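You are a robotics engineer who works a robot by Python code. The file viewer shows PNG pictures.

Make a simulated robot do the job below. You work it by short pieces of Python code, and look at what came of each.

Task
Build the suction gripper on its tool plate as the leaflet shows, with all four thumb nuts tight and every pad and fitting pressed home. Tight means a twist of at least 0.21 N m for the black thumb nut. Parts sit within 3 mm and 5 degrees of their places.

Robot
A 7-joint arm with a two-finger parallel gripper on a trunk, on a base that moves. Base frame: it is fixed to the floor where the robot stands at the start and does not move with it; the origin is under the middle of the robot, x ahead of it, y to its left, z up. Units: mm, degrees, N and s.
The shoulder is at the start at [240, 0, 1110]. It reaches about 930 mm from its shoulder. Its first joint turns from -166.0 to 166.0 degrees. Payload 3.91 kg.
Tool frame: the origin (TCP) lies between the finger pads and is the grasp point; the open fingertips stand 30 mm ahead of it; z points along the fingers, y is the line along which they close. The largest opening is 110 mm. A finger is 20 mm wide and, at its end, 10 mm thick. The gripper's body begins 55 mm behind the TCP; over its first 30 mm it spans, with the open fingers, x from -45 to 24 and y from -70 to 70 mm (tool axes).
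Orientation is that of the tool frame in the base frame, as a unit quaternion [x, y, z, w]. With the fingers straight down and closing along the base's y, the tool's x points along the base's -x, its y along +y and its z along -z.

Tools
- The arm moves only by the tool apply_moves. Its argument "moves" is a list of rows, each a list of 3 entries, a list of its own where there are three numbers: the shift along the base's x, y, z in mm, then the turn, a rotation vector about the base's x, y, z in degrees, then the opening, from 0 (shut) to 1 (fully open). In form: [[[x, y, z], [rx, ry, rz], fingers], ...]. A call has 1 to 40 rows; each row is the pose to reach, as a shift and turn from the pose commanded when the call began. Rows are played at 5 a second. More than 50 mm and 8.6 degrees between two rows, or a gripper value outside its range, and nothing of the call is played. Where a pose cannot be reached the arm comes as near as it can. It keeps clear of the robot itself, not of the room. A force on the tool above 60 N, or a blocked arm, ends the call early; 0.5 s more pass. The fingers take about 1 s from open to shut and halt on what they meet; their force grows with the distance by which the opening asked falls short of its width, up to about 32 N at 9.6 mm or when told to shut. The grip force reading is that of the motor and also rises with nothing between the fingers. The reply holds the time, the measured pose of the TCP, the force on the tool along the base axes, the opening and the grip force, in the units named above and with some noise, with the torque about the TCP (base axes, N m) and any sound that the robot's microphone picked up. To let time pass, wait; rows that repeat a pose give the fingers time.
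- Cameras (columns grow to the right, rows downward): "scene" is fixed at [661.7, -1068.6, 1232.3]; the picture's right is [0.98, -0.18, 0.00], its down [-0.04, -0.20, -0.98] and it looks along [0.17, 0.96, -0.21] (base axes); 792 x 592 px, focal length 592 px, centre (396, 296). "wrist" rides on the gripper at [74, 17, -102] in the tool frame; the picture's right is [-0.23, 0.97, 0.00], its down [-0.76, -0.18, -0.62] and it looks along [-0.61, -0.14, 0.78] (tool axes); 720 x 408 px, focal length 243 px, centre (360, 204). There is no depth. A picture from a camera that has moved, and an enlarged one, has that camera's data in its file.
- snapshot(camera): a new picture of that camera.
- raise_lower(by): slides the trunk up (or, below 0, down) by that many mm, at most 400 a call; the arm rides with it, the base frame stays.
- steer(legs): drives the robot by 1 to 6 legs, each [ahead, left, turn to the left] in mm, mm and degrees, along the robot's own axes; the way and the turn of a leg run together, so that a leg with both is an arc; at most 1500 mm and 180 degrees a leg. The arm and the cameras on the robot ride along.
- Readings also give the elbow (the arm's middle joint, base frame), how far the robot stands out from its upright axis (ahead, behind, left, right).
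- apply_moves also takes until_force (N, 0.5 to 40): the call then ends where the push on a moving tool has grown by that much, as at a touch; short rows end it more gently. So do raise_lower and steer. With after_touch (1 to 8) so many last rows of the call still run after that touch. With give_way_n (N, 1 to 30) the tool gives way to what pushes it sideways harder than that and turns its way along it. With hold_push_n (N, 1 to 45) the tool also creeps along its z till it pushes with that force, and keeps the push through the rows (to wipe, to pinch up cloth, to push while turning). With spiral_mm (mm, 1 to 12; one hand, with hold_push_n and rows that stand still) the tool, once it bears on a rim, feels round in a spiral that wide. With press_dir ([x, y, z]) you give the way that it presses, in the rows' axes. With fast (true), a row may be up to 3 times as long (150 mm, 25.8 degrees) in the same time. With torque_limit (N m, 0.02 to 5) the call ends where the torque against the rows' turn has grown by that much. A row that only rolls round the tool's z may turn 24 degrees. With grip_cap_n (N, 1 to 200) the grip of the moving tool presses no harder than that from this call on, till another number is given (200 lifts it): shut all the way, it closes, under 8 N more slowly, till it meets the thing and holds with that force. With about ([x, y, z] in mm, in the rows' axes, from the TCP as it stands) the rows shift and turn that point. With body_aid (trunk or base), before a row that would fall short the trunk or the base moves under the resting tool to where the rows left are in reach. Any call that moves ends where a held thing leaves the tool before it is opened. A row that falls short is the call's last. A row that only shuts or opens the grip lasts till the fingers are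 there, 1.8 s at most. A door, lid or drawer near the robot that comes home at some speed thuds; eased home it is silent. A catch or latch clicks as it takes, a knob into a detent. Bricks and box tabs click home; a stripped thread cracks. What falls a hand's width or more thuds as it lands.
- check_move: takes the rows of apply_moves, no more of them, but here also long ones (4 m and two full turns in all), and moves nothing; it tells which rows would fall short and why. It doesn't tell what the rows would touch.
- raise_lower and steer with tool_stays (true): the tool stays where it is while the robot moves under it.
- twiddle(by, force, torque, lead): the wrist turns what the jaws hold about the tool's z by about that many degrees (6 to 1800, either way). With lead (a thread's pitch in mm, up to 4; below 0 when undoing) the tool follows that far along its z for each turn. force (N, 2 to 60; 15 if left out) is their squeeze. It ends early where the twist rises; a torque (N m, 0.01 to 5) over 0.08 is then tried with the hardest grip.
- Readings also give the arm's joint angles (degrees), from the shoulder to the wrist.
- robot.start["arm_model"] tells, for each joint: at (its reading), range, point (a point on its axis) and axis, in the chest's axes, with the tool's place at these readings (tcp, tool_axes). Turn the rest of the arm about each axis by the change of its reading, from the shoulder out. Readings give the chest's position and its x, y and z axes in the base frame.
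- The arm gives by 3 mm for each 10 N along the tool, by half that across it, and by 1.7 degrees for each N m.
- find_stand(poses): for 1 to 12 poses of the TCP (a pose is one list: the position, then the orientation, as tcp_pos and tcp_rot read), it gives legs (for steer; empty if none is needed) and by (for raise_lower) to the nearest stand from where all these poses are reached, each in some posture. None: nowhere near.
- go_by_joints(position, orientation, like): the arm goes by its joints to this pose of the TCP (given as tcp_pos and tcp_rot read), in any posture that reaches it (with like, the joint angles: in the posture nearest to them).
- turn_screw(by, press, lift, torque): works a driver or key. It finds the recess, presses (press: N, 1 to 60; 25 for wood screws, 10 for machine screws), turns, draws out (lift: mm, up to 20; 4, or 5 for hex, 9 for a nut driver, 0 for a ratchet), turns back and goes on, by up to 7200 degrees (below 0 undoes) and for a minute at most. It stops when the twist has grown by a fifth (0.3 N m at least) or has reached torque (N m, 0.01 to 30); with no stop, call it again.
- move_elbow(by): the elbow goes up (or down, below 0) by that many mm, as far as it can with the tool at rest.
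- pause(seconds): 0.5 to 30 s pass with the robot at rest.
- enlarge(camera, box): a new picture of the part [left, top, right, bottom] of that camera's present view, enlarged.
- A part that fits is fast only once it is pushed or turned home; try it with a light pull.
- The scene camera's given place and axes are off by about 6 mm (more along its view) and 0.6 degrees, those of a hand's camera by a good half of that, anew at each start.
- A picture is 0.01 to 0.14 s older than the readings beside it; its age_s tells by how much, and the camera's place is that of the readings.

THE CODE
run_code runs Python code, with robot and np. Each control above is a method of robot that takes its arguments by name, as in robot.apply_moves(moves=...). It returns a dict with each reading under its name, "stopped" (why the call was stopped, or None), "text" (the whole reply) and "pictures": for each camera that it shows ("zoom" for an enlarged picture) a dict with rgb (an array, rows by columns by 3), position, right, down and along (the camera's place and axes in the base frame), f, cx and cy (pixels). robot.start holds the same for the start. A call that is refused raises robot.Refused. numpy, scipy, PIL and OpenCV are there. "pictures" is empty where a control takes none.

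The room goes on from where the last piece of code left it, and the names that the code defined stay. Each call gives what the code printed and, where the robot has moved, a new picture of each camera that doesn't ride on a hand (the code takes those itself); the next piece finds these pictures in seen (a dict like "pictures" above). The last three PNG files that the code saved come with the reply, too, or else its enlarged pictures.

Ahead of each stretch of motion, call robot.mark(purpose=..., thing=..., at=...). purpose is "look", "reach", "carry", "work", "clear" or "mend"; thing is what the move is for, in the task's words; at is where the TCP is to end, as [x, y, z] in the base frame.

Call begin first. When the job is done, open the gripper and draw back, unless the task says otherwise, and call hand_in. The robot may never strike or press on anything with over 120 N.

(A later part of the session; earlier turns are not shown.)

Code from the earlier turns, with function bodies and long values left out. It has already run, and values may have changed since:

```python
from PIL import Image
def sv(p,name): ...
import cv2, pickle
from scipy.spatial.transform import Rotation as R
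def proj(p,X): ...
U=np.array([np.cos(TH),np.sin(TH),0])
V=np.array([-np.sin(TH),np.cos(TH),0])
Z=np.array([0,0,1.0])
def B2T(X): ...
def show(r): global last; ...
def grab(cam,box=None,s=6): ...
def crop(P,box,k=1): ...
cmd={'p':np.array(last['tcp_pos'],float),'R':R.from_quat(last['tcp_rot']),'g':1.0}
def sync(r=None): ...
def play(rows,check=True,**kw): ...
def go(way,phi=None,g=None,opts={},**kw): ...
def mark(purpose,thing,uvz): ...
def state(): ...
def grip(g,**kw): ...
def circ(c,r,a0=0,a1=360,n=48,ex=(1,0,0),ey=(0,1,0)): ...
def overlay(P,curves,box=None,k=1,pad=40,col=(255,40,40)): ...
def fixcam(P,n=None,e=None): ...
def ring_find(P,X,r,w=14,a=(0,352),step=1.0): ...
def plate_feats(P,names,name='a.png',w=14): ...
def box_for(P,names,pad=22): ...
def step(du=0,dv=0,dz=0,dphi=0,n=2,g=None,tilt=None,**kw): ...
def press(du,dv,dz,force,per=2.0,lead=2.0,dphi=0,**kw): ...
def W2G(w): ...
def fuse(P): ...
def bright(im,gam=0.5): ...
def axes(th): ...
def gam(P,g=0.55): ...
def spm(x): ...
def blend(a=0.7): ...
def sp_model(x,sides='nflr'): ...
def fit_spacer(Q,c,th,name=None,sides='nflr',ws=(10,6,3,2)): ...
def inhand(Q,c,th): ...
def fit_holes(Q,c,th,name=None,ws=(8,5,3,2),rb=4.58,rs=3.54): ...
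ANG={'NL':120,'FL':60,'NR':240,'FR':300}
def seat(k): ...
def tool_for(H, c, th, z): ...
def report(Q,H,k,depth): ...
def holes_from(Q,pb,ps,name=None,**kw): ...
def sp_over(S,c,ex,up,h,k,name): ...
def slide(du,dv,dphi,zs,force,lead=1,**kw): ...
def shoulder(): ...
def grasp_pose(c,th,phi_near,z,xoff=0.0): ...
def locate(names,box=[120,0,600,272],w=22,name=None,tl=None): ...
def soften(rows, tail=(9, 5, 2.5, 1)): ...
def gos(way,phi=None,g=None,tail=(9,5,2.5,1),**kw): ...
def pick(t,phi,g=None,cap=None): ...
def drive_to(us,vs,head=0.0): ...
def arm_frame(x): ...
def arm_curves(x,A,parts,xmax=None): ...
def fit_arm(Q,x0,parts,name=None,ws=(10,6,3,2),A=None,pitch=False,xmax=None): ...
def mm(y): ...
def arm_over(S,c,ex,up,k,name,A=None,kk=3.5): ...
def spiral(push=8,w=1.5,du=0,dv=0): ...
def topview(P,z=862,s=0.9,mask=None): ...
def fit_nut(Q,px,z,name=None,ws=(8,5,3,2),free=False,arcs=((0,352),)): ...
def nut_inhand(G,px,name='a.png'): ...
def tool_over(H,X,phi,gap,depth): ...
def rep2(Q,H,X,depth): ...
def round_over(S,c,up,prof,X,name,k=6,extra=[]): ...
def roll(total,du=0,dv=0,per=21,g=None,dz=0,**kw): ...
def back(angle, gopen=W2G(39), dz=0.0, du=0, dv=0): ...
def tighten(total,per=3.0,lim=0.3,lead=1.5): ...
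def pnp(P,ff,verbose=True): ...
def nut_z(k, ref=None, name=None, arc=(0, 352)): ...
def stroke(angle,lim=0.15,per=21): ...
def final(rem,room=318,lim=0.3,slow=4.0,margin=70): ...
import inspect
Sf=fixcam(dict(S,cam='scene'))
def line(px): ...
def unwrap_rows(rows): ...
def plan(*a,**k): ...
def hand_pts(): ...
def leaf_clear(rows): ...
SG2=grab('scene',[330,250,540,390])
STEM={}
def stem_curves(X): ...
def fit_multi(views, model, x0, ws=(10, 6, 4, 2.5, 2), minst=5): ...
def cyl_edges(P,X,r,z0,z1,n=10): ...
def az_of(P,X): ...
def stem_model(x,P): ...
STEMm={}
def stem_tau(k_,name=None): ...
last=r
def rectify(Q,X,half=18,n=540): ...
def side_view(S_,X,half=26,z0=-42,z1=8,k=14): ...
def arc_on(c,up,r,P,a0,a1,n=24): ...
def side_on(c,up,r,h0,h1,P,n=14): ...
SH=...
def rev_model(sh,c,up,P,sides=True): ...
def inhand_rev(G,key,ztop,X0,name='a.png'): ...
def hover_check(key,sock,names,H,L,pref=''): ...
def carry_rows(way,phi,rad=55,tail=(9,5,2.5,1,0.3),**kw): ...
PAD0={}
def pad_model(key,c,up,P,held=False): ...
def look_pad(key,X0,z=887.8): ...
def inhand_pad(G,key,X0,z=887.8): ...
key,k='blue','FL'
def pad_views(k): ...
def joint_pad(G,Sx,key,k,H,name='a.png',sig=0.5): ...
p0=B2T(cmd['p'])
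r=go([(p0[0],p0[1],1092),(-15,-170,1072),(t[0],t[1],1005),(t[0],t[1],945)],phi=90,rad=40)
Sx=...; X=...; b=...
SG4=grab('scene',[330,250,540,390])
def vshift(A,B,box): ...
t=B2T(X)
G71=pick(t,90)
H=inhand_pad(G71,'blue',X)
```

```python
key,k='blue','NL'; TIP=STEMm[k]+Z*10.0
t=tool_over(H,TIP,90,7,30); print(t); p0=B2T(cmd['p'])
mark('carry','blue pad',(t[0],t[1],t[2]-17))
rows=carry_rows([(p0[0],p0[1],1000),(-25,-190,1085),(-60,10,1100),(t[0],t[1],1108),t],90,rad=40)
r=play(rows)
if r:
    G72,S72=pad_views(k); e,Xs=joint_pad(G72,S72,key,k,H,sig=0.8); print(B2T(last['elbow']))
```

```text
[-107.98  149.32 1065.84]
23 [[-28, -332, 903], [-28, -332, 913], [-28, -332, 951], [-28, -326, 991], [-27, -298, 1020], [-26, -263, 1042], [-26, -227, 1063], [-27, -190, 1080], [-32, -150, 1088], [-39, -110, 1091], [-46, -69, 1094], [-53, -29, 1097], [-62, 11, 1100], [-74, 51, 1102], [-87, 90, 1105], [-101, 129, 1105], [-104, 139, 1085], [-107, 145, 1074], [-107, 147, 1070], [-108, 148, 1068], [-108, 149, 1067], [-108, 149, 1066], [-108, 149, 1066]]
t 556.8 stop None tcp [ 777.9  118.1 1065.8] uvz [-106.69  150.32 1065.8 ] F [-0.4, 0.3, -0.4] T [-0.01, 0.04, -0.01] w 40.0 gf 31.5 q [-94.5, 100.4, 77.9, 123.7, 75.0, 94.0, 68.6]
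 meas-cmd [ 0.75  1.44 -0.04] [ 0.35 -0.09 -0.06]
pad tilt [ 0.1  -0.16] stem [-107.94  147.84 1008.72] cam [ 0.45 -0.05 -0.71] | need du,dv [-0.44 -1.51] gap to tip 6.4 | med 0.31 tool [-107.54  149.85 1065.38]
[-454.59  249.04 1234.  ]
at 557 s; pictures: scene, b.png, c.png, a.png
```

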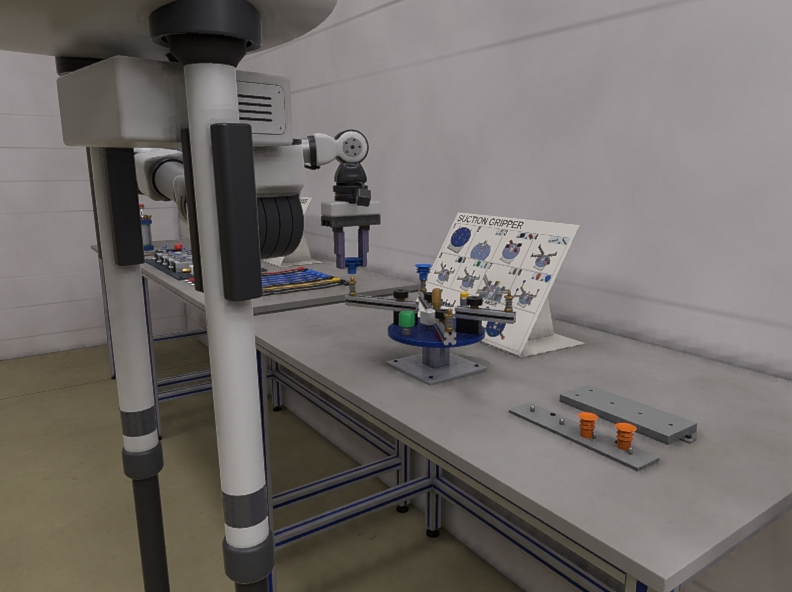

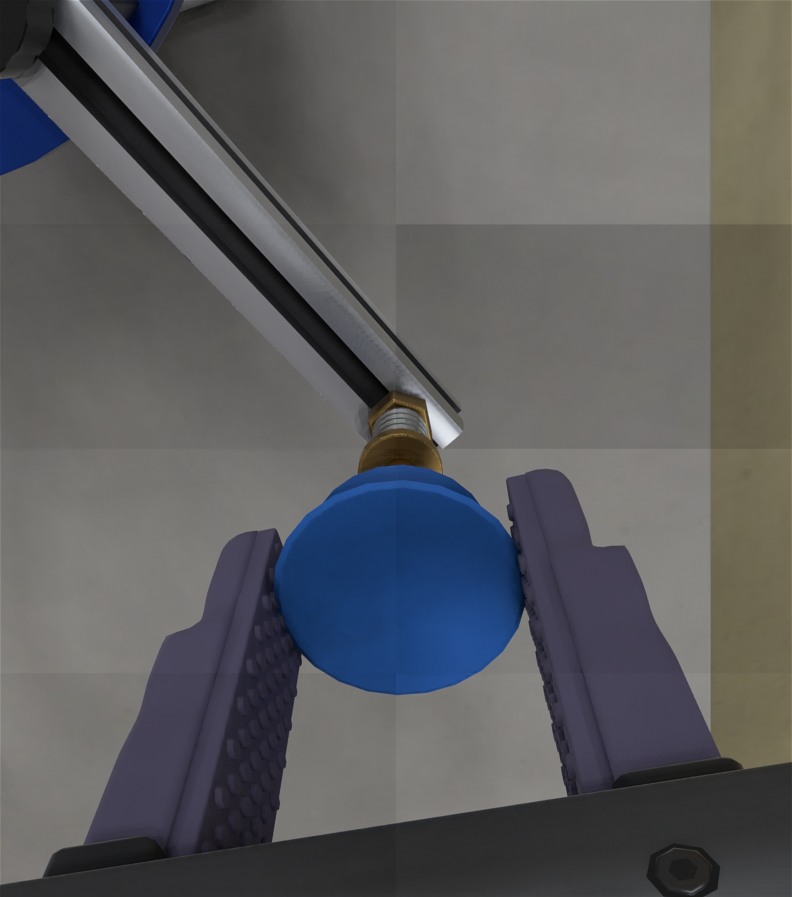

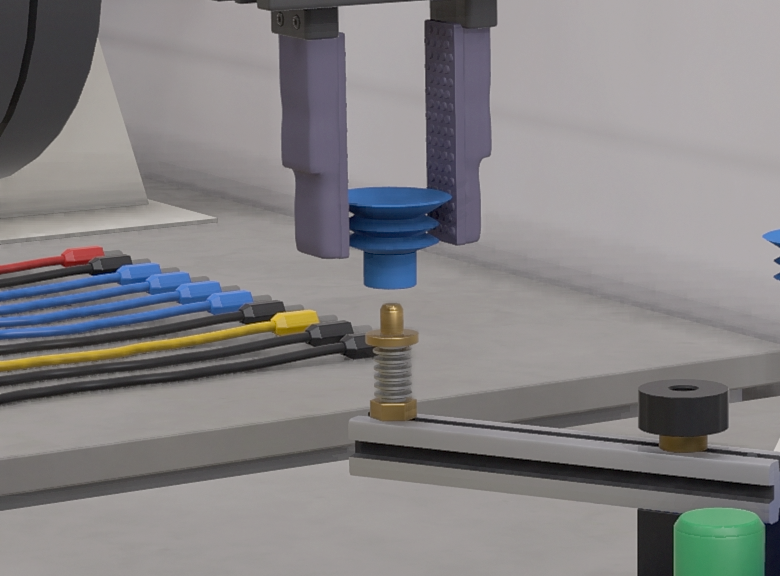

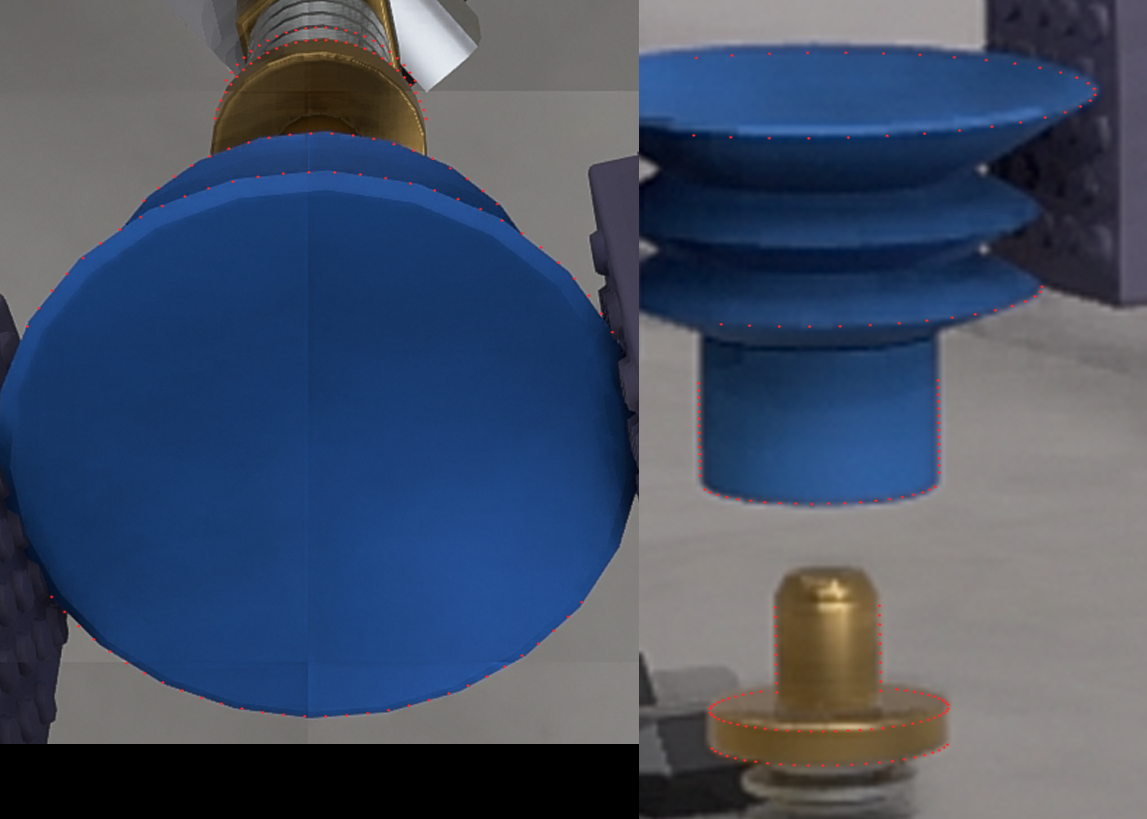

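```python
src=inspect.getsource(joint_pad)
src=src.replace("def joint_pad(G,Sx,key,k,H,name='a.png',sig=0.5):","def joint_pad(G,Sx,key,k,H,name='a.png',sig=0.5,x0=None,ws=(16,10,6,4,2.5,2)):").replace("x=np.zeros(11);","x=np.zeros(11) if x0 is None else np.array(x0,float);").replace("for w in (16,10,6,4,2.5,2):","for w in ws:").replace("return e,X","return e,X,x")
exec(src)
x0=np.zeros(11); x0[8:11]=[0.45,-0.05,-0.7]; x0[:3]=x0[8:11]; x0[5:8]=U*0.3+V*0.4
e,Xs,xj=joint_pad(G72,S72,key,k,H,sig=0.8,x0=x0,ws=(5,4,2.5,2))
# whole wrist view: nut and pin give the camera's place on the plate
G73=grab('wrist',[0,0,720,272]); sv(crop(G73,[0,0,4320,1632],0.33),'b.png')
d=B2T(Xs)-B2T(STEM['NL']); a_=np.radians(120.62); print('NL tangential',-d[0]*np.sin(a_)+d[1]*np.cos(a_))
```

```text
pad tilt [ 0.28 -0.22] stem [-107.7   148.38 1008.62] cam [ 0.52 -0.52 -0.59] | need du,dv [ 0.03 -0.56] gap to tip 6.6 | med 0.26 tool [-107.67  149.39 1065.49]
NL tangential -2.2725671459615944
at 557 s; pictures: a.png, b.png
```

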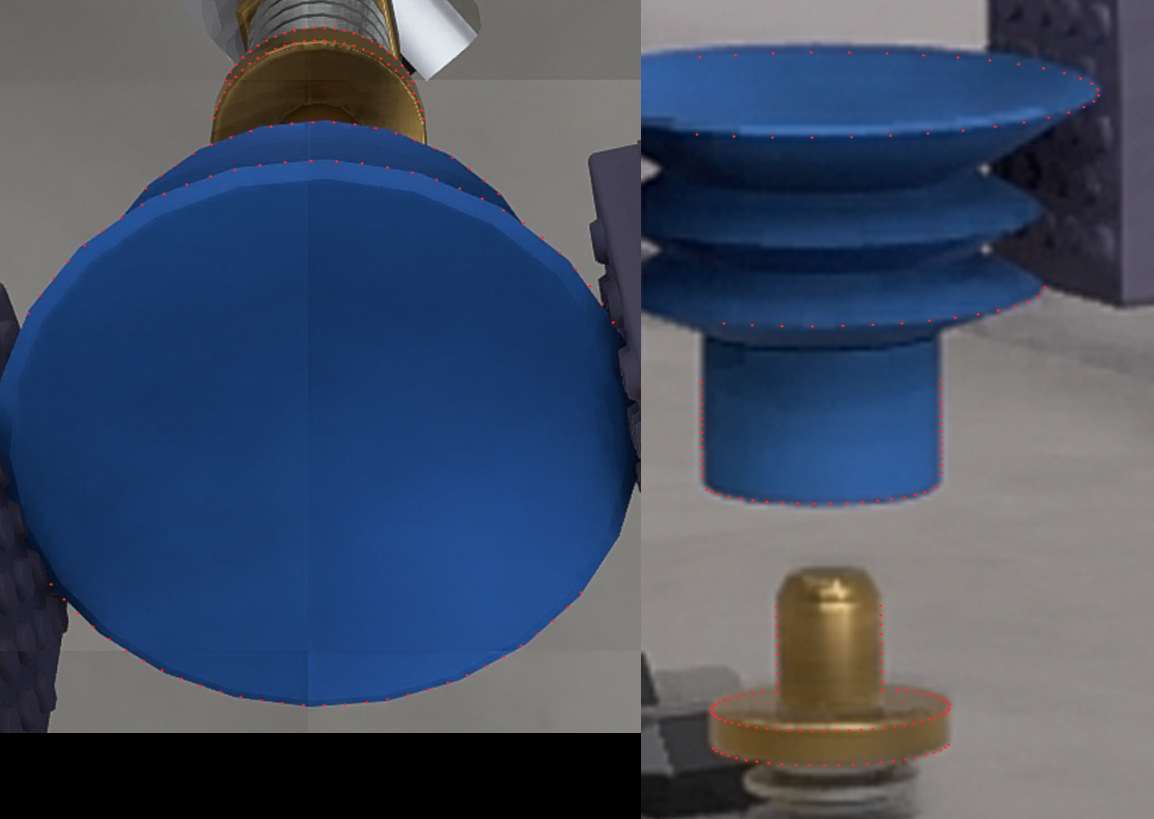

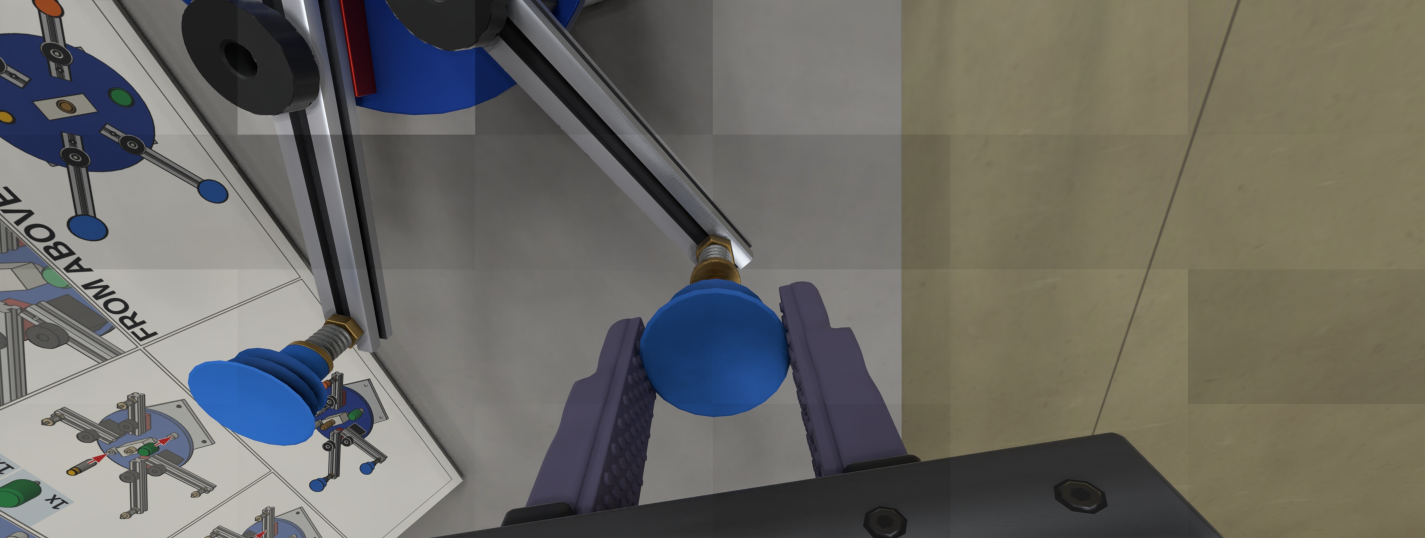

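```python
mark('work','blue pad',(-108,148.8,1049))
r=press(0.03-0.3,-0.5-0.18,-27,16,per=2.0,lead=3.0); print(r.get('heard')); state()
def pad_on(k,key,name='c.png',G=None):
    # place of a seated pad: the scene gives one sideways direction and the height
    b=proj(Sf,STEMm[k]); S_=gam(fixcam(grab('scene',[b[0]-65,b[1]-56,b[0]+65,b[1]+40])),0.8); X0=STEMm[k]
    a_=np.radians(ANG[k]+0.62); tv=-U*np.sin(a_)+V*np.cos(a_); s_=SH[key]
    def m(y,P):
        X=X0+tv*y[0]+Z*y[1]; return side_on(X,Z,8.95,-8,2.5,P,20)+[arc_on(X-Z*2.9,Z,8.95,P,-80,80,24)]
    x,q=min([fit_multi([(S_,0.4)],m,[t0_,0]) for t0_ in (-1.5,0,1.5,3)],key=lambda z:z[1]); X=X0+tv*x[0]+Z*x[1]
    print(k,'tangential offset %.2f'%((X-STEM[k])@tv),'dz %.2f'%x[1],round(q,2))
    Image.fromarray(overlay(S_,[circ(X+Z*(30-h),r_,0,350,36) for h,r_ in s_['prof']+[(33,9)]],k=5,pad=20)).save(name); return X
Xf=pad_on(k,key)
```

```text
t 560.0 stop stopped in row 14: the force on the tool changed by as much as was asked; the commanded pose now lies on the row's line, as far along as the tool got tcp [ 776.4  117.  1048.6] uvz [-108.51  149.94 1048.6 ] F [-0.8, 0.3, 1.5] T [0.1, -0.14, 0.05] w 40.0 gf 31.5 q [-94.7, 99.2, 79.8, 124.7, 77.1, 92.7, 68.1]

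heard snap

snap
 est uvz [-108.17  148.86 1050.57] phi 90.06 tilt [0.52 0.34]
NL tangential offset -2.32 dz -0.31 0.27
at 560 s; pictures: scene, c.png
```

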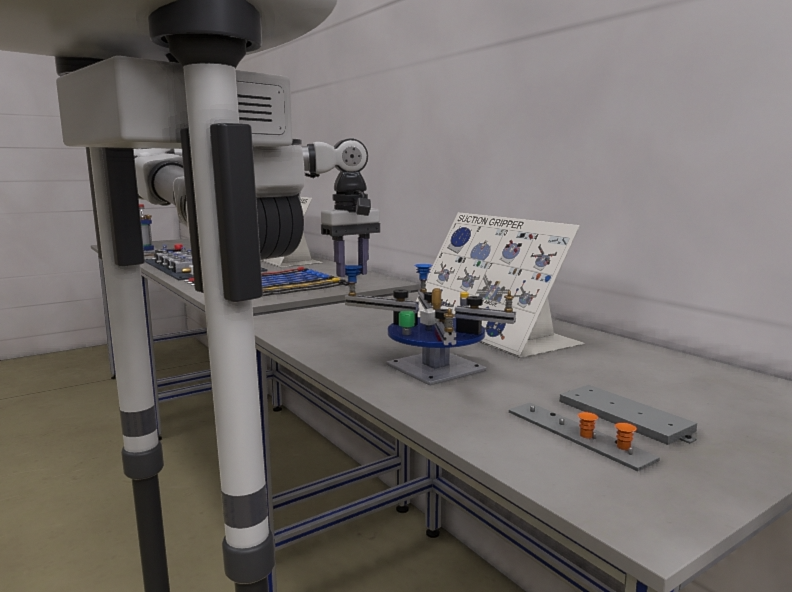

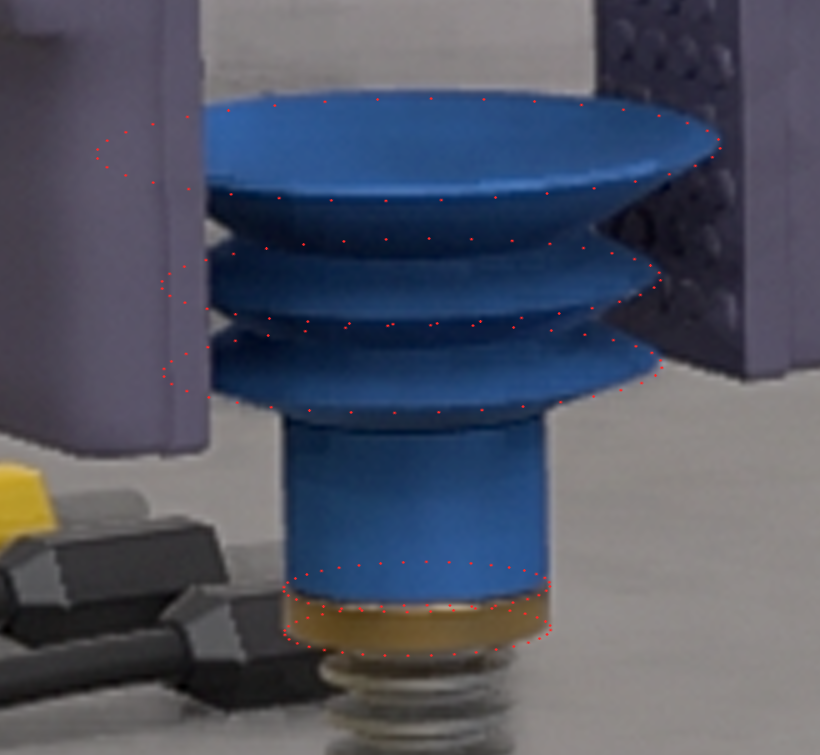

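```python
a_=np.radians(120.62); tv=-U*np.sin(a_)+V*np.cos(a_)
mark('mend','arm',(-110,147.8,1049))
rows=[[[float(x) for x in tv*s_],[0,0,0],0.0] for s_ in (0.7,1.4,2.0,2.0,2.0,2.0,2.0)]
r=play(rows); print(r.get('mean force'),r.get('heard')); Xf=pad_on(k,key)
```

```text
t 561.5 stop None tcp [ 776.5  116.1 1050.2] uvz [-108.79  149.08 1050.2 ] F [0.0, 4.1, 0.1] T [0.12, -0.14, 0.06] w 40.0 gf 31.9 q [-94.9, 99.3, 79.7, 125.1, 77.2, 92.6, 67.8]
 meas-cmd [1.25 0.74 1.6 ] [ 0.1  -0.06 -0.  ]
[1.07, 4.42, 0.16] None
NL tangential offset -0.98 dz -0.27 0.37
at 562 s; pictures: scene, c.png
```

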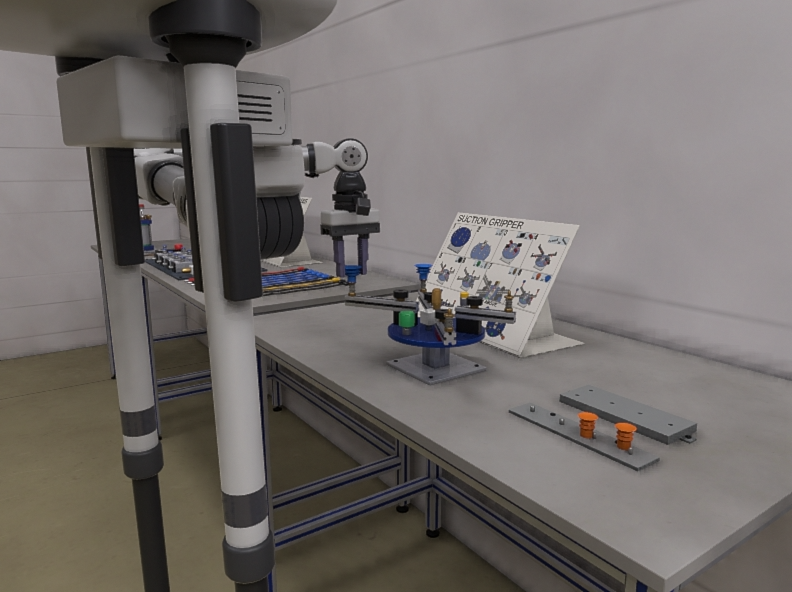

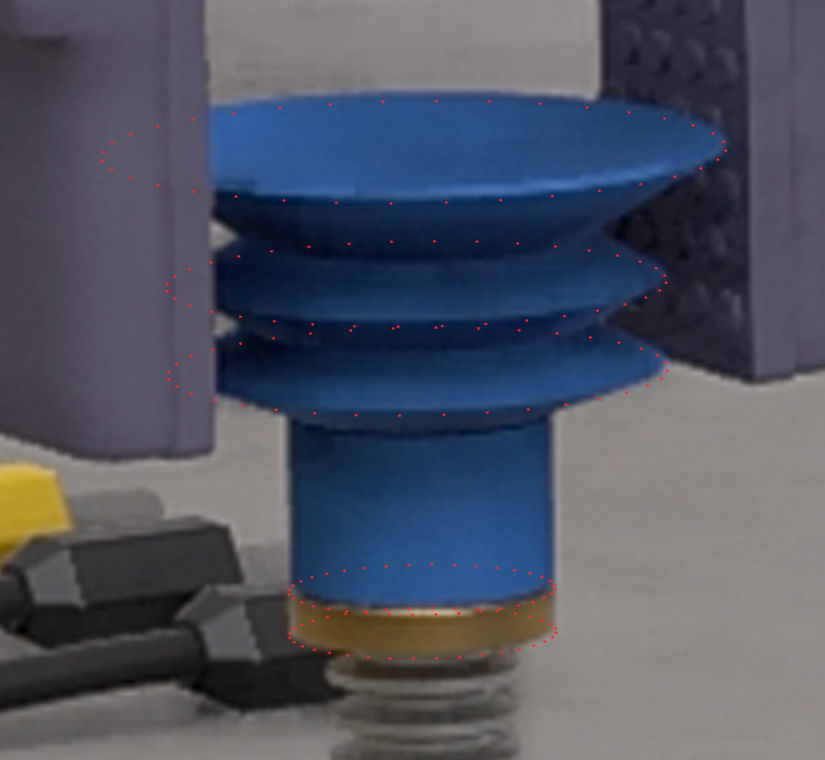

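```python
mark('clear','blue pad',(-109,148,1095))
grip(W2G(56)); sync(); blend()
p0=B2T(cmd['p']); t=B2T(PAD0['o1'])
mark('reach','orange pad',(t[0],t[1],900))
r=go([(p0[0],p0[1],1108),(-50,0,1092),(-25,-200,1068),(t[0],t[1],1000),(t[0],t[1],945)],phi=90,rad=40,g=W2G(45),gr=(0.3,0.8))
if r:
    G74,X=look_pad('orange',PAD0['o1'])
    Xf=pad_on('NL','blue'); nut_z('NL')
```

```text
t 562.7 stop None tcp [ 776.4  116.  1050.2] uvz [-108.92  149.03 1050.2 ] F [-0.5, 0.8, -0.1] T [0.0, 0.02, 0.0] w 56.0 gf 0.1 q [-95.0, 99.2, 79.7, 125.1, 77.1, 92.6, 67.9]
t 566.5 stop None tcp [1064.9 -333.9  940.9] uvz [ -31.12 -379.74  940.9 ] F [1.0, 0.2, 0.4] T [0.01, 0.02, 0.04] w 44.9 gf 0.0 q [-7.9, 102.5, 101.4, 111.0, 81.5, 74.9, -0.7]
 meas-cmd [-0.54  0.22 -4.1 ] [-0.32  0.35 -0.47]
 est uvz [ -31.24 -381.42  941.16] phi 89.48 tilt [-0.53 -0.19]
[ -30.11 -378.6   887.8 ] 0.4922367006990145
NL tangential offset -0.74 dz -0.32 0.22
NL nut top over stud top 9.80
at 567 s; pictures: scene, a.png, c.png
```

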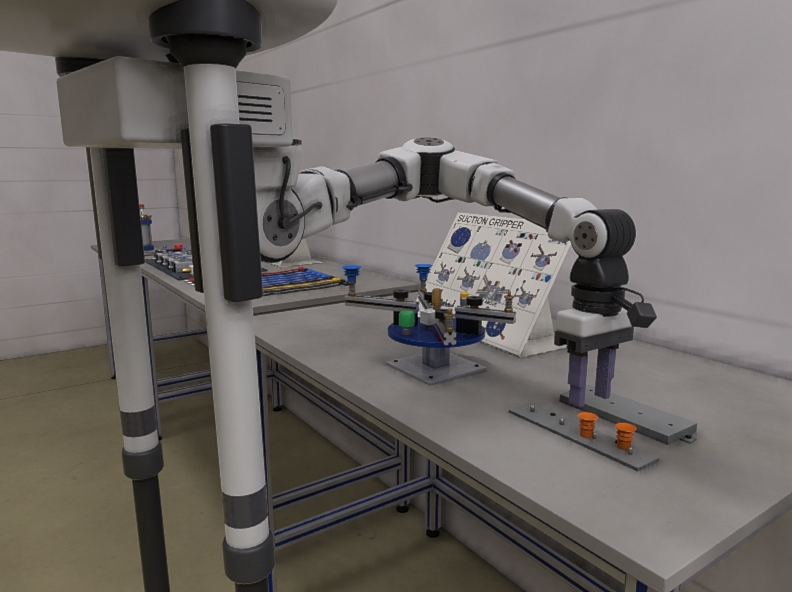

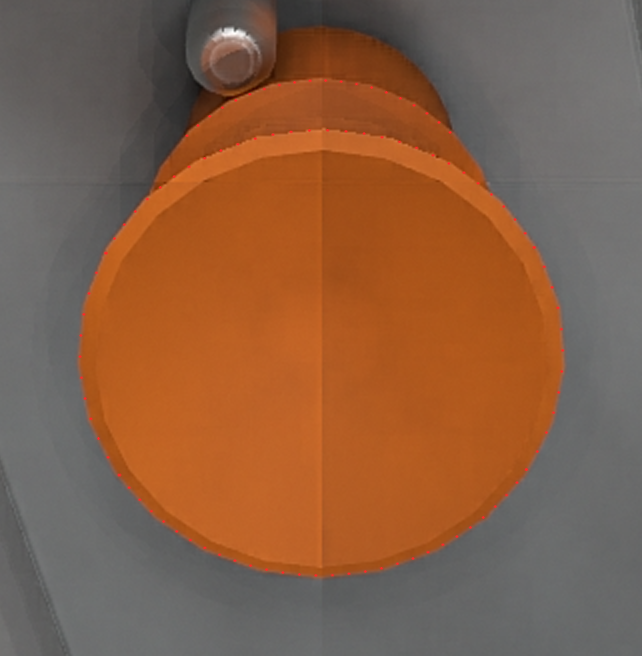

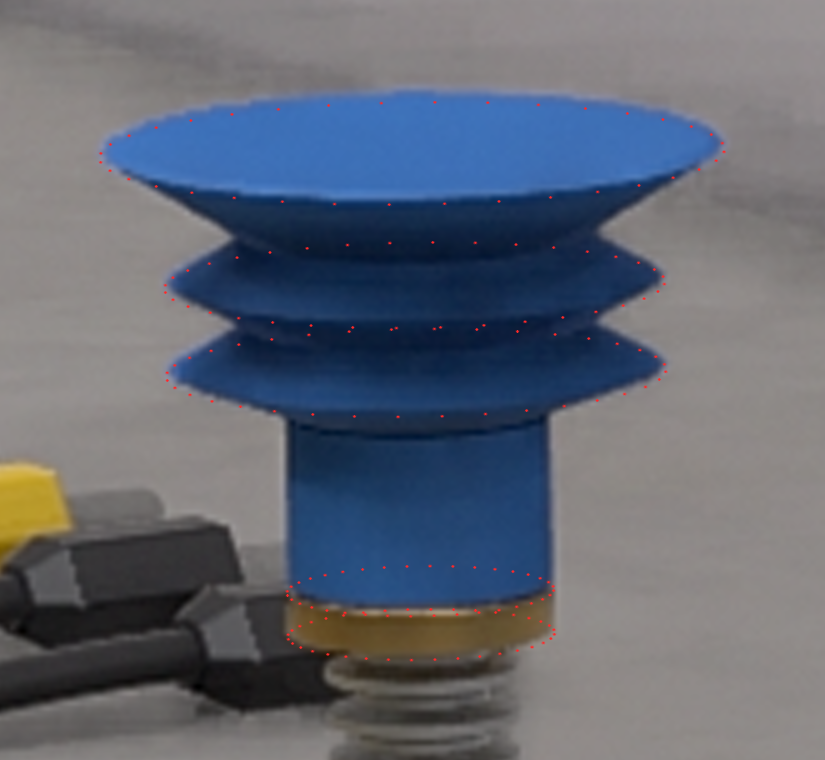

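```python
blend(0.7)
t=B2T(X); t[0]-=0.3; t[1]-=0.4; t[2]=899.5
G75=pick(t,90); sv(crop(G75,[0,0,1440,1224],0.6),'b.png'); H=inhand_pad(G75,'orange',X)
b=proj(Sf,X); Sx=grab('scene',[b[0]-65,b[1]-56,b[0]+65,b[1]+40]); sv(gam(Sx,0.7),'c.png')
```

```text
4 rows
t 567.7 stop None tcp [1064.1 -333.1  900.4] uvz [ -31.52 -378.68  900.4 ] F [0.1, 0.3, 0.0] T [-0.02, 0.0, 0.0] w 44.9 gf 0.1 q [-7.0, 99.8, 105.6, 110.8, 86.2, 72.0, -2.5]
 meas-cmd [-1.14 -0.16  0.9 ] [ 0.   -0.   -0.06]
t 568.7 stop None tcp [1064.  -333.1  900.2] uvz [ -31.62 -378.64  900.2 ] F [0.7, 0.2, 0.5] T [-0.01, 0.0, -0.01] w 25.4 gf 31.4 q [-7.0, 99.8, 105.7, 110.8, 86.2, 72.0, -2.5]
 est uvz [ -31.5  -379.08  900.26] phi 89.94 tilt [ 0.15 -0.04]
in hand [ 0.17 -0.17 12.43] 0.8419702137429446
at 569 s; pictures: scene, b.png, a.png, c.png
```

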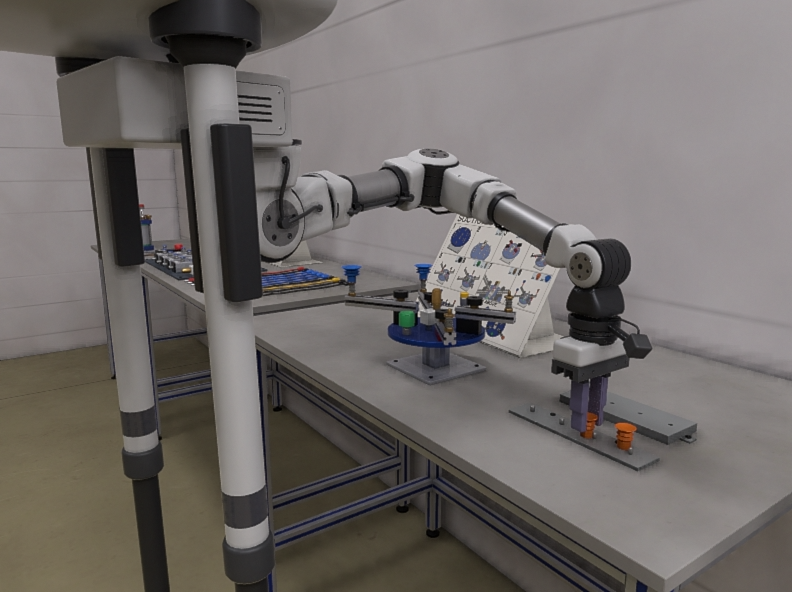

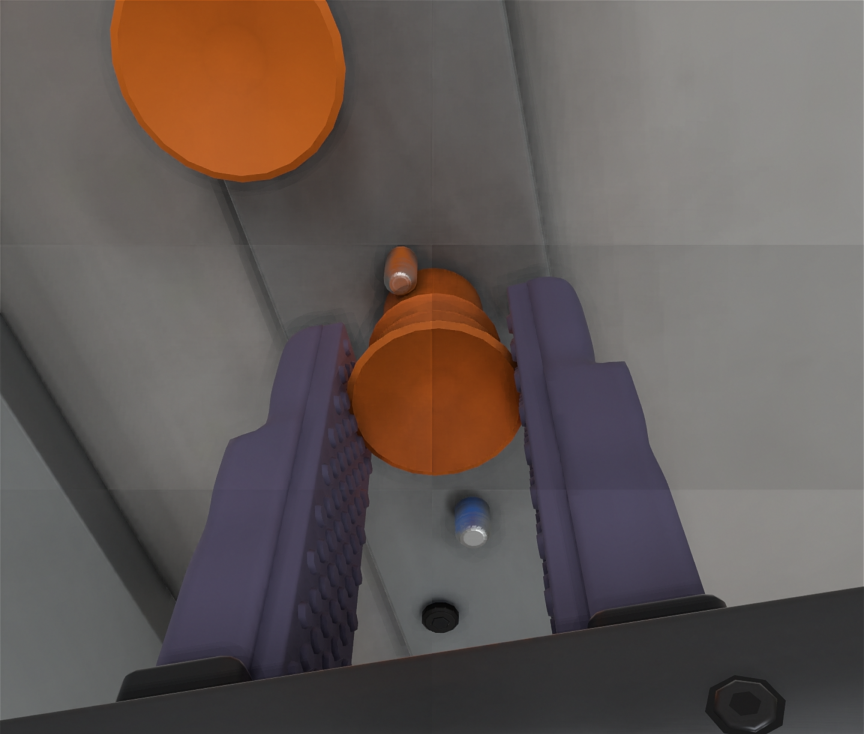

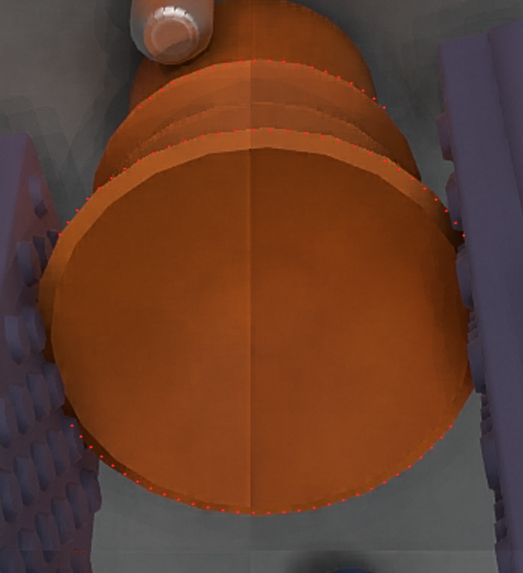

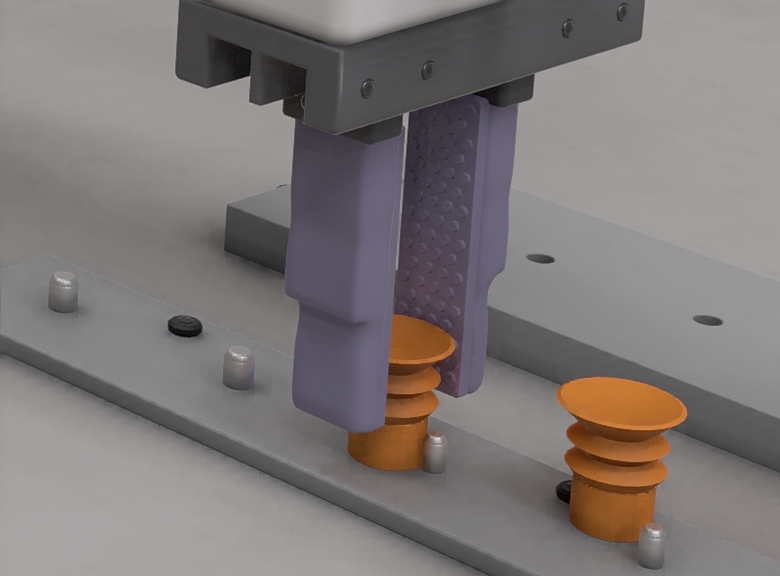

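```python
key,k='orange','NR'; TIP=STEMm[k]+Z*10.0
t=tool_over(H,TIP,90,7,30); print(t); p0=B2T(cmd['p'])
mark('carry','orange pad',(t[0],t[1],t[2]-17))
rows=carry_rows([(p0[0],p0[1],985),(-68,-215,1090),(t[0],t[1],1098),t],90,rad=36)
r=play(rows)
if r:
    G76,S76=pad_views(k); e,Xs,xj=joint_pad(G76,S76,key,k,H,sig=0.4)
```

```text
[ -84.6  -132.94 1053.77]
17 [[-30, -379, 903], [-30, -379, 913], [-30, -379, 951], [-33, -366, 989], [-41, -334, 1014], [-49, -300, 1036], [-56, -266, 1058], [-64, -231, 1079], [-72, -193, 1092], [-81, -153, 1094], [-83, -143, 1074], [-84, -137, 1062], [-84, -135, 1058], [-84, -134, 1056], [-85, -133, 1055], [-85, -133, 1054], [-85, -133, 1054]]
t 572.4 stop None tcp [ 914.6 -132.6 1057.7] uvz [ -85.27 -134.42 1057.7 ] F [0.5, -0.4, 0.0] T [0.02, 0.01, 0.0] w 25.4 gf 31.9 q [-55.8, 102.9, 76.6, 136.2, 71.6, 89.7, 17.5]
 meas-cmd [-0.   -1.62  3.93] [ 0.   -0.   -0.06]
pad tilt [-1.64  0.13] stem [ -84.71 -133.17  994.4 ] cam [-0.1   0.19 -0.93] | need du,dv [-0.51  1.01] gap to tip 10.0 | med 0.29 tool [ -85.12 -133.63 1056.24]
at 572 s; pictures: scene, b.png, c.png, a.png
```

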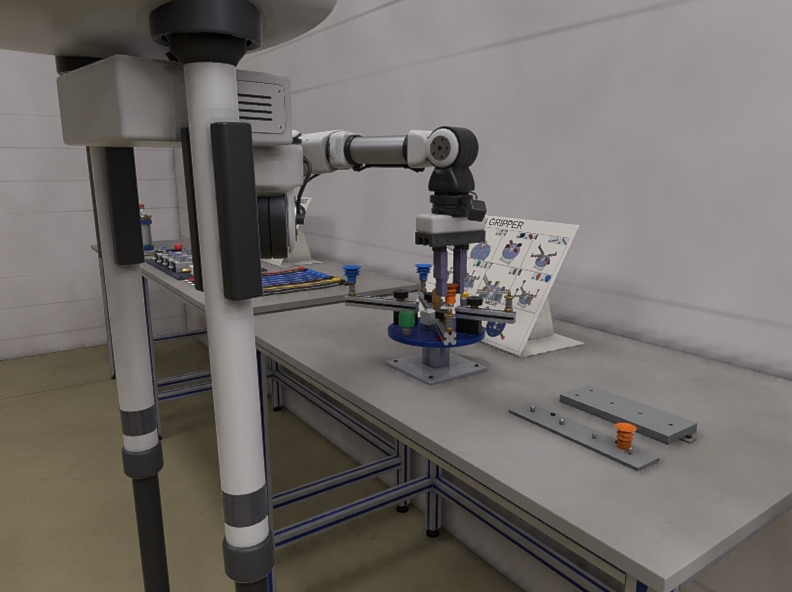

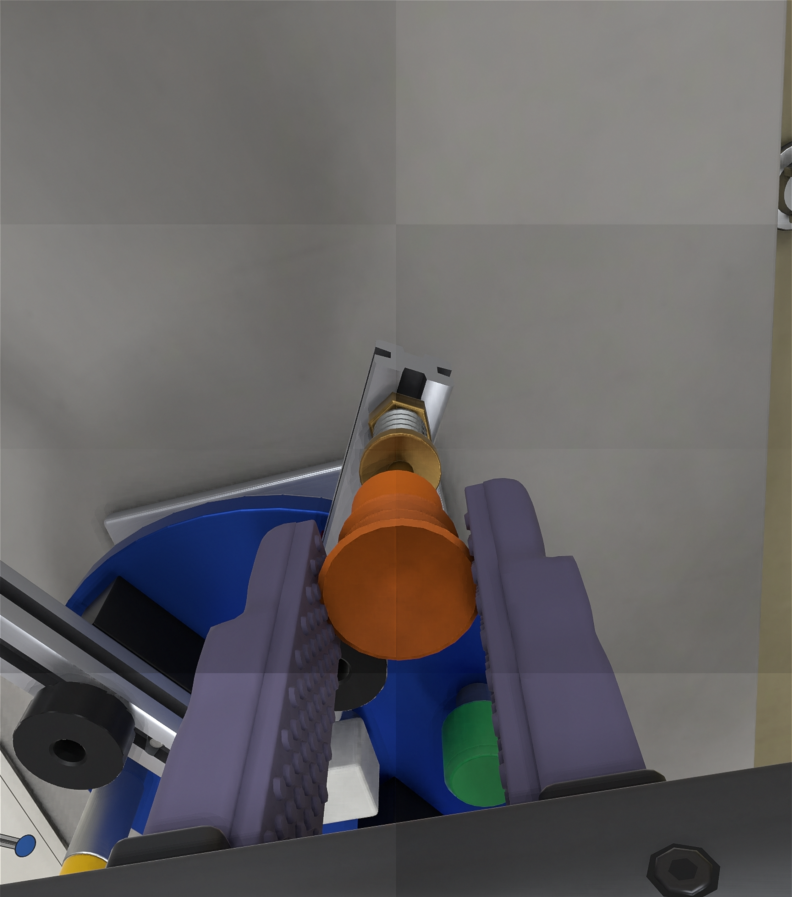

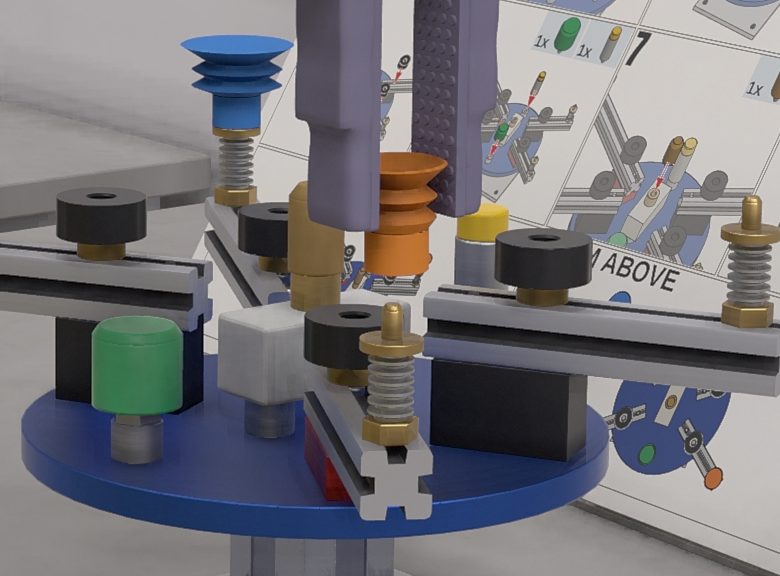

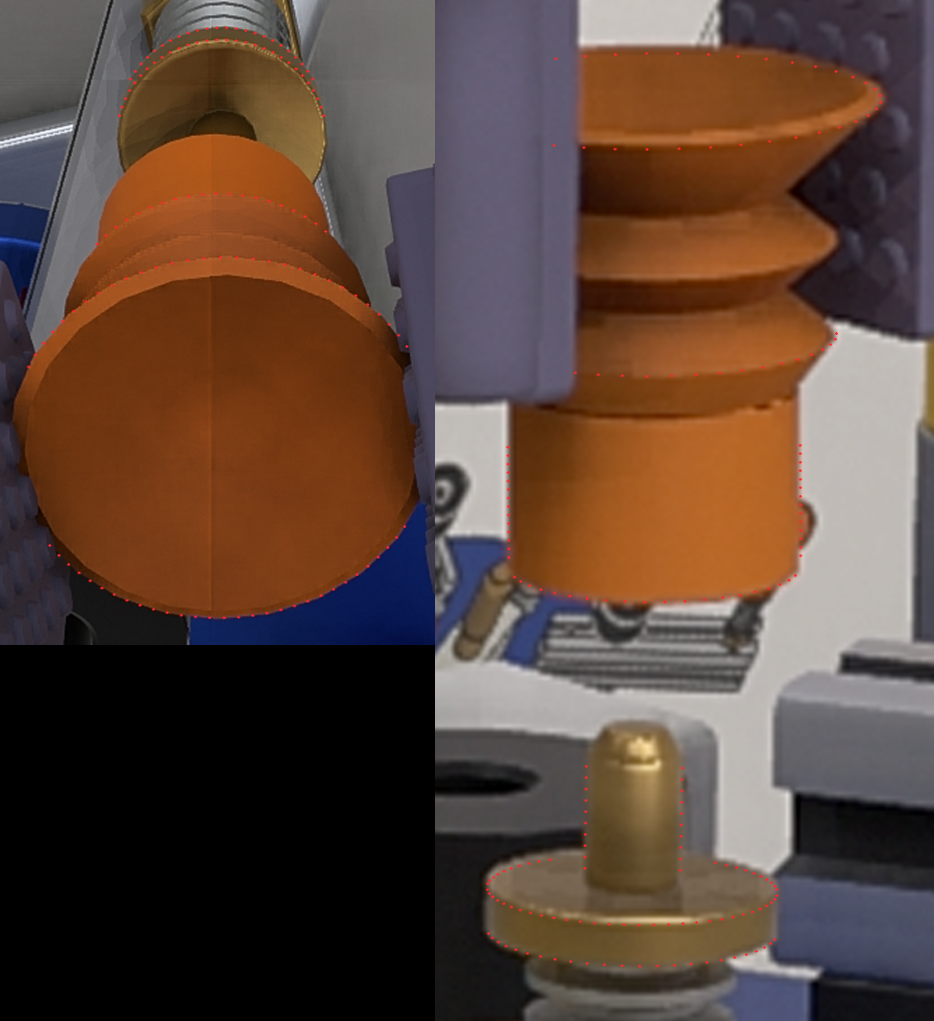

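```python
_pm0=pad_model
def pad_model(key,c,up,P,held=False):
    o=_pm0(key,c,up,P,held)
    if key=='orange' and P['cam']=='wrist':
        un=np.array(up,float)/np.linalg.norm(up); o.append(arc_on(c-un*29.8,un,8.95,P,-65,65,30))
    return o
e,Xs,xj=joint_pad(G76,S76,key,k,H,sig=0.4,x0=xj,ws=(5,4,2.5,2))
def press_level(e,tilt,dz,force,depth,per=2.0,lead=4.0,gain=0.88):
    rv=V*(-tilt[0])+U*(tilt[1]); n=int(np.ceil(abs(dz)/per)); rows=[]
    for i in range(1,n+1):
        z=dz*i/n; a=min(1,abs(z)/lead); d=(U*e[0]+V*e[1])*gain*a+Z*z
        rows.append([[float(x) for x in d],[float(x) for x in rv*a],cmd['g']])
    r=robot.apply_moves(moves=rows,until_force=force,about=[0,0,-float(depth)]); show(r); sync(); print('heard',r.get('heard')); return r
up_=Z+U*xj[3]/57.3+V*xj[4]/57.3; print(R.from_rotvec(V*(-xj[3])+U*xj[4],degrees=True).apply(up_))
if np.linalg.norm(e[:2]-[-0.51,1.01])<0.6:
    mark('work','orange pad',(-85,-133,1036.5))
    r=press_level(e,xj[3:5]*0.9,-31,16,42.4); state(); Xf=pad_on(k,key)
```

```text
pad tilt [-1.44  0.07] stem [ -84.66 -133.19  994.39] cam [-0.03  0.18 -0.9 ] | need du,dv [-0.41  1.01] gap to tip 10.0 | med 0.27 tool [ -85.06 -133.67 1056.27]
[0. 0. 1.]
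t 575.9 stop stopped in row 15: the force on the tool changed by as much as was asked; the commanded pose now lies on the row's line, as far along as the tool got tcp [ 914.6 -129.6 1037.2] uvz [ -84.04 -131.69 1037.2 ] F [0.5, 0.3, 0.9] T [0.0, 0.02, -0.01] w 25.4 gf 31.5 q [-55.5, 101.6, 79.9, 136.4, 73.6, 88.7, 17.8]
heard snap
 est uvz [ -85.02 -132.36 1037.32] phi 89.90 tilt [-1.13 -0.18]
NR tangential offset 3.66 dz -1.28 0.26
at 576 s; pictures: scene, a.png, c.png
```

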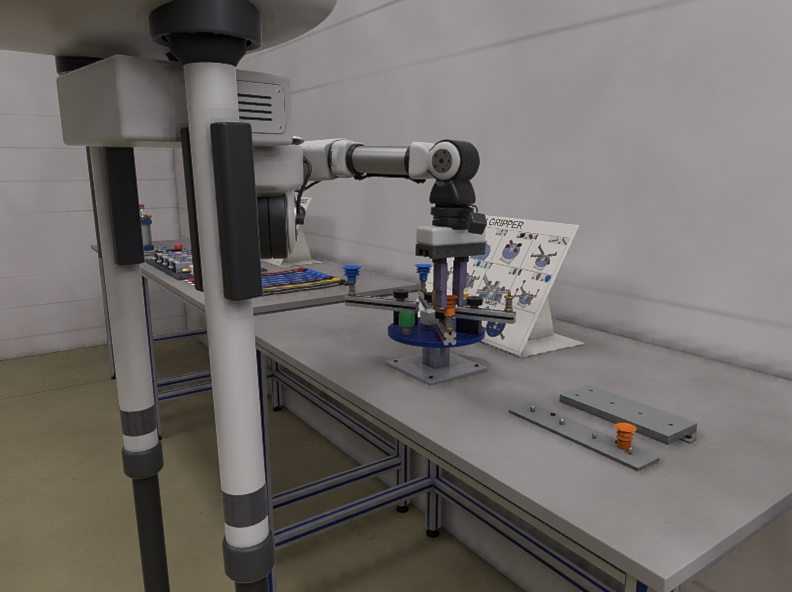

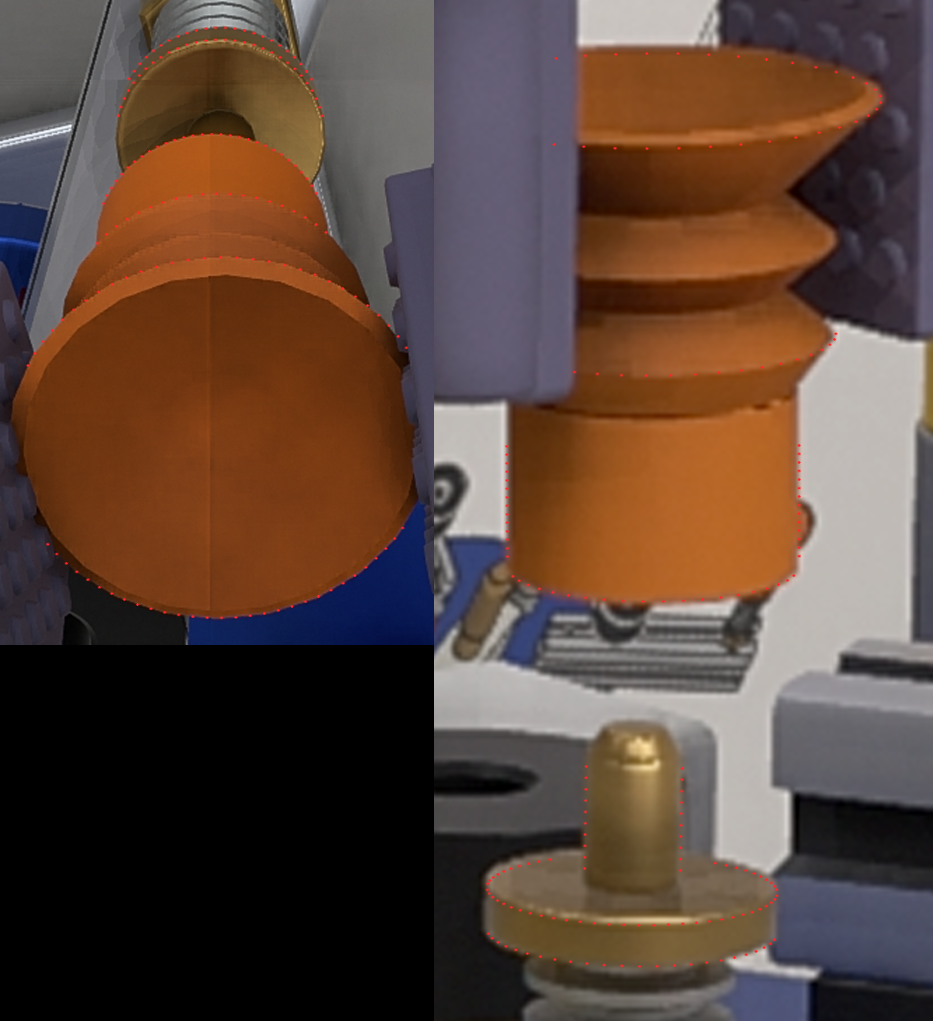

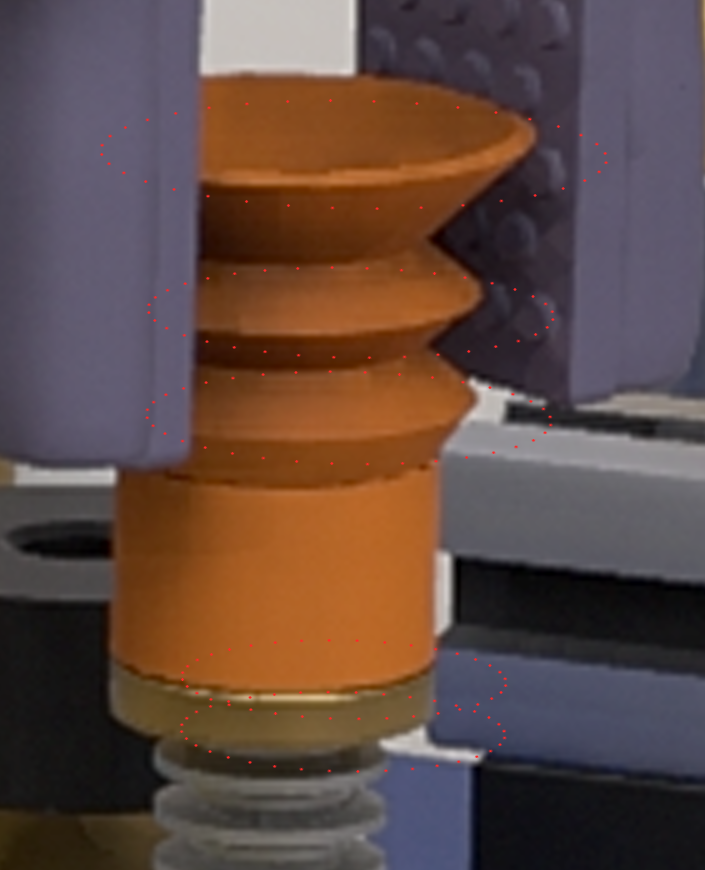

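```python
mark('clear','orange pad',(-84,-133,1075))
grip(W2G(45)); sync(); blend()
p0=B2T(cmd['p']); t=B2T(PAD0['o2'])
mark('reach','orange pad',(t[0],t[1],900))
r=go([(p0[0],p0[1],1088),(-55,-270,1058),(t[0],t[1],995),(t[0],t[1],945)],phi=90,rad=36,turn=(0.1,0.7))
if r:
    G77,X=look_pad('orange',PAD0['o2'])
    b=proj(Sf,STEMm['NR']); Sx=grab('scene',[b[0]-65,b[1]-56,b[0]+65,b[1]+40])
    round_over(gam(Sx,0.7),STEM['NR']+Z*31.1,Z,SH[key]['prof']+[(33,9)],STEM['NR']+Z*1.1,'c.png',k=5)
```

```text
t 576.6 stop None tcp [ 913.4 -129.6 1036.5] uvz [ -85.13 -131.19 1036.5 ] F [0.2, 0.1, -0.7] T [0.01, 0.01, -0.02] w 44.7 gf 0.1 q [-55.5, 101.5, 80.1, 136.4, 73.8, 88.6, 17.8]
t 579.4 stop None tcp [1098.4 -376.4  943.4] uvz [ -18.08 -432.26  943.4 ] F [-0.3, -0.5, 0.6] T [-0.01, -0.03, -0.03] w 44.7 gf 0.1 q [0.2, 99.6, 100.0, 101.7, 82.3, 78.5, -0.8]
 meas-cmd [-0.13  0.11 -1.6 ] [0.09 0.35 0.04]
 est uvz [ -18.49 -433.46  944.88] phi 90.07 tilt [-0.25  0.16]
[ -19.07 -431.58  887.8 ] 0.26546792587912504
at 579 s; pictures: scene, a.png, c.png
```

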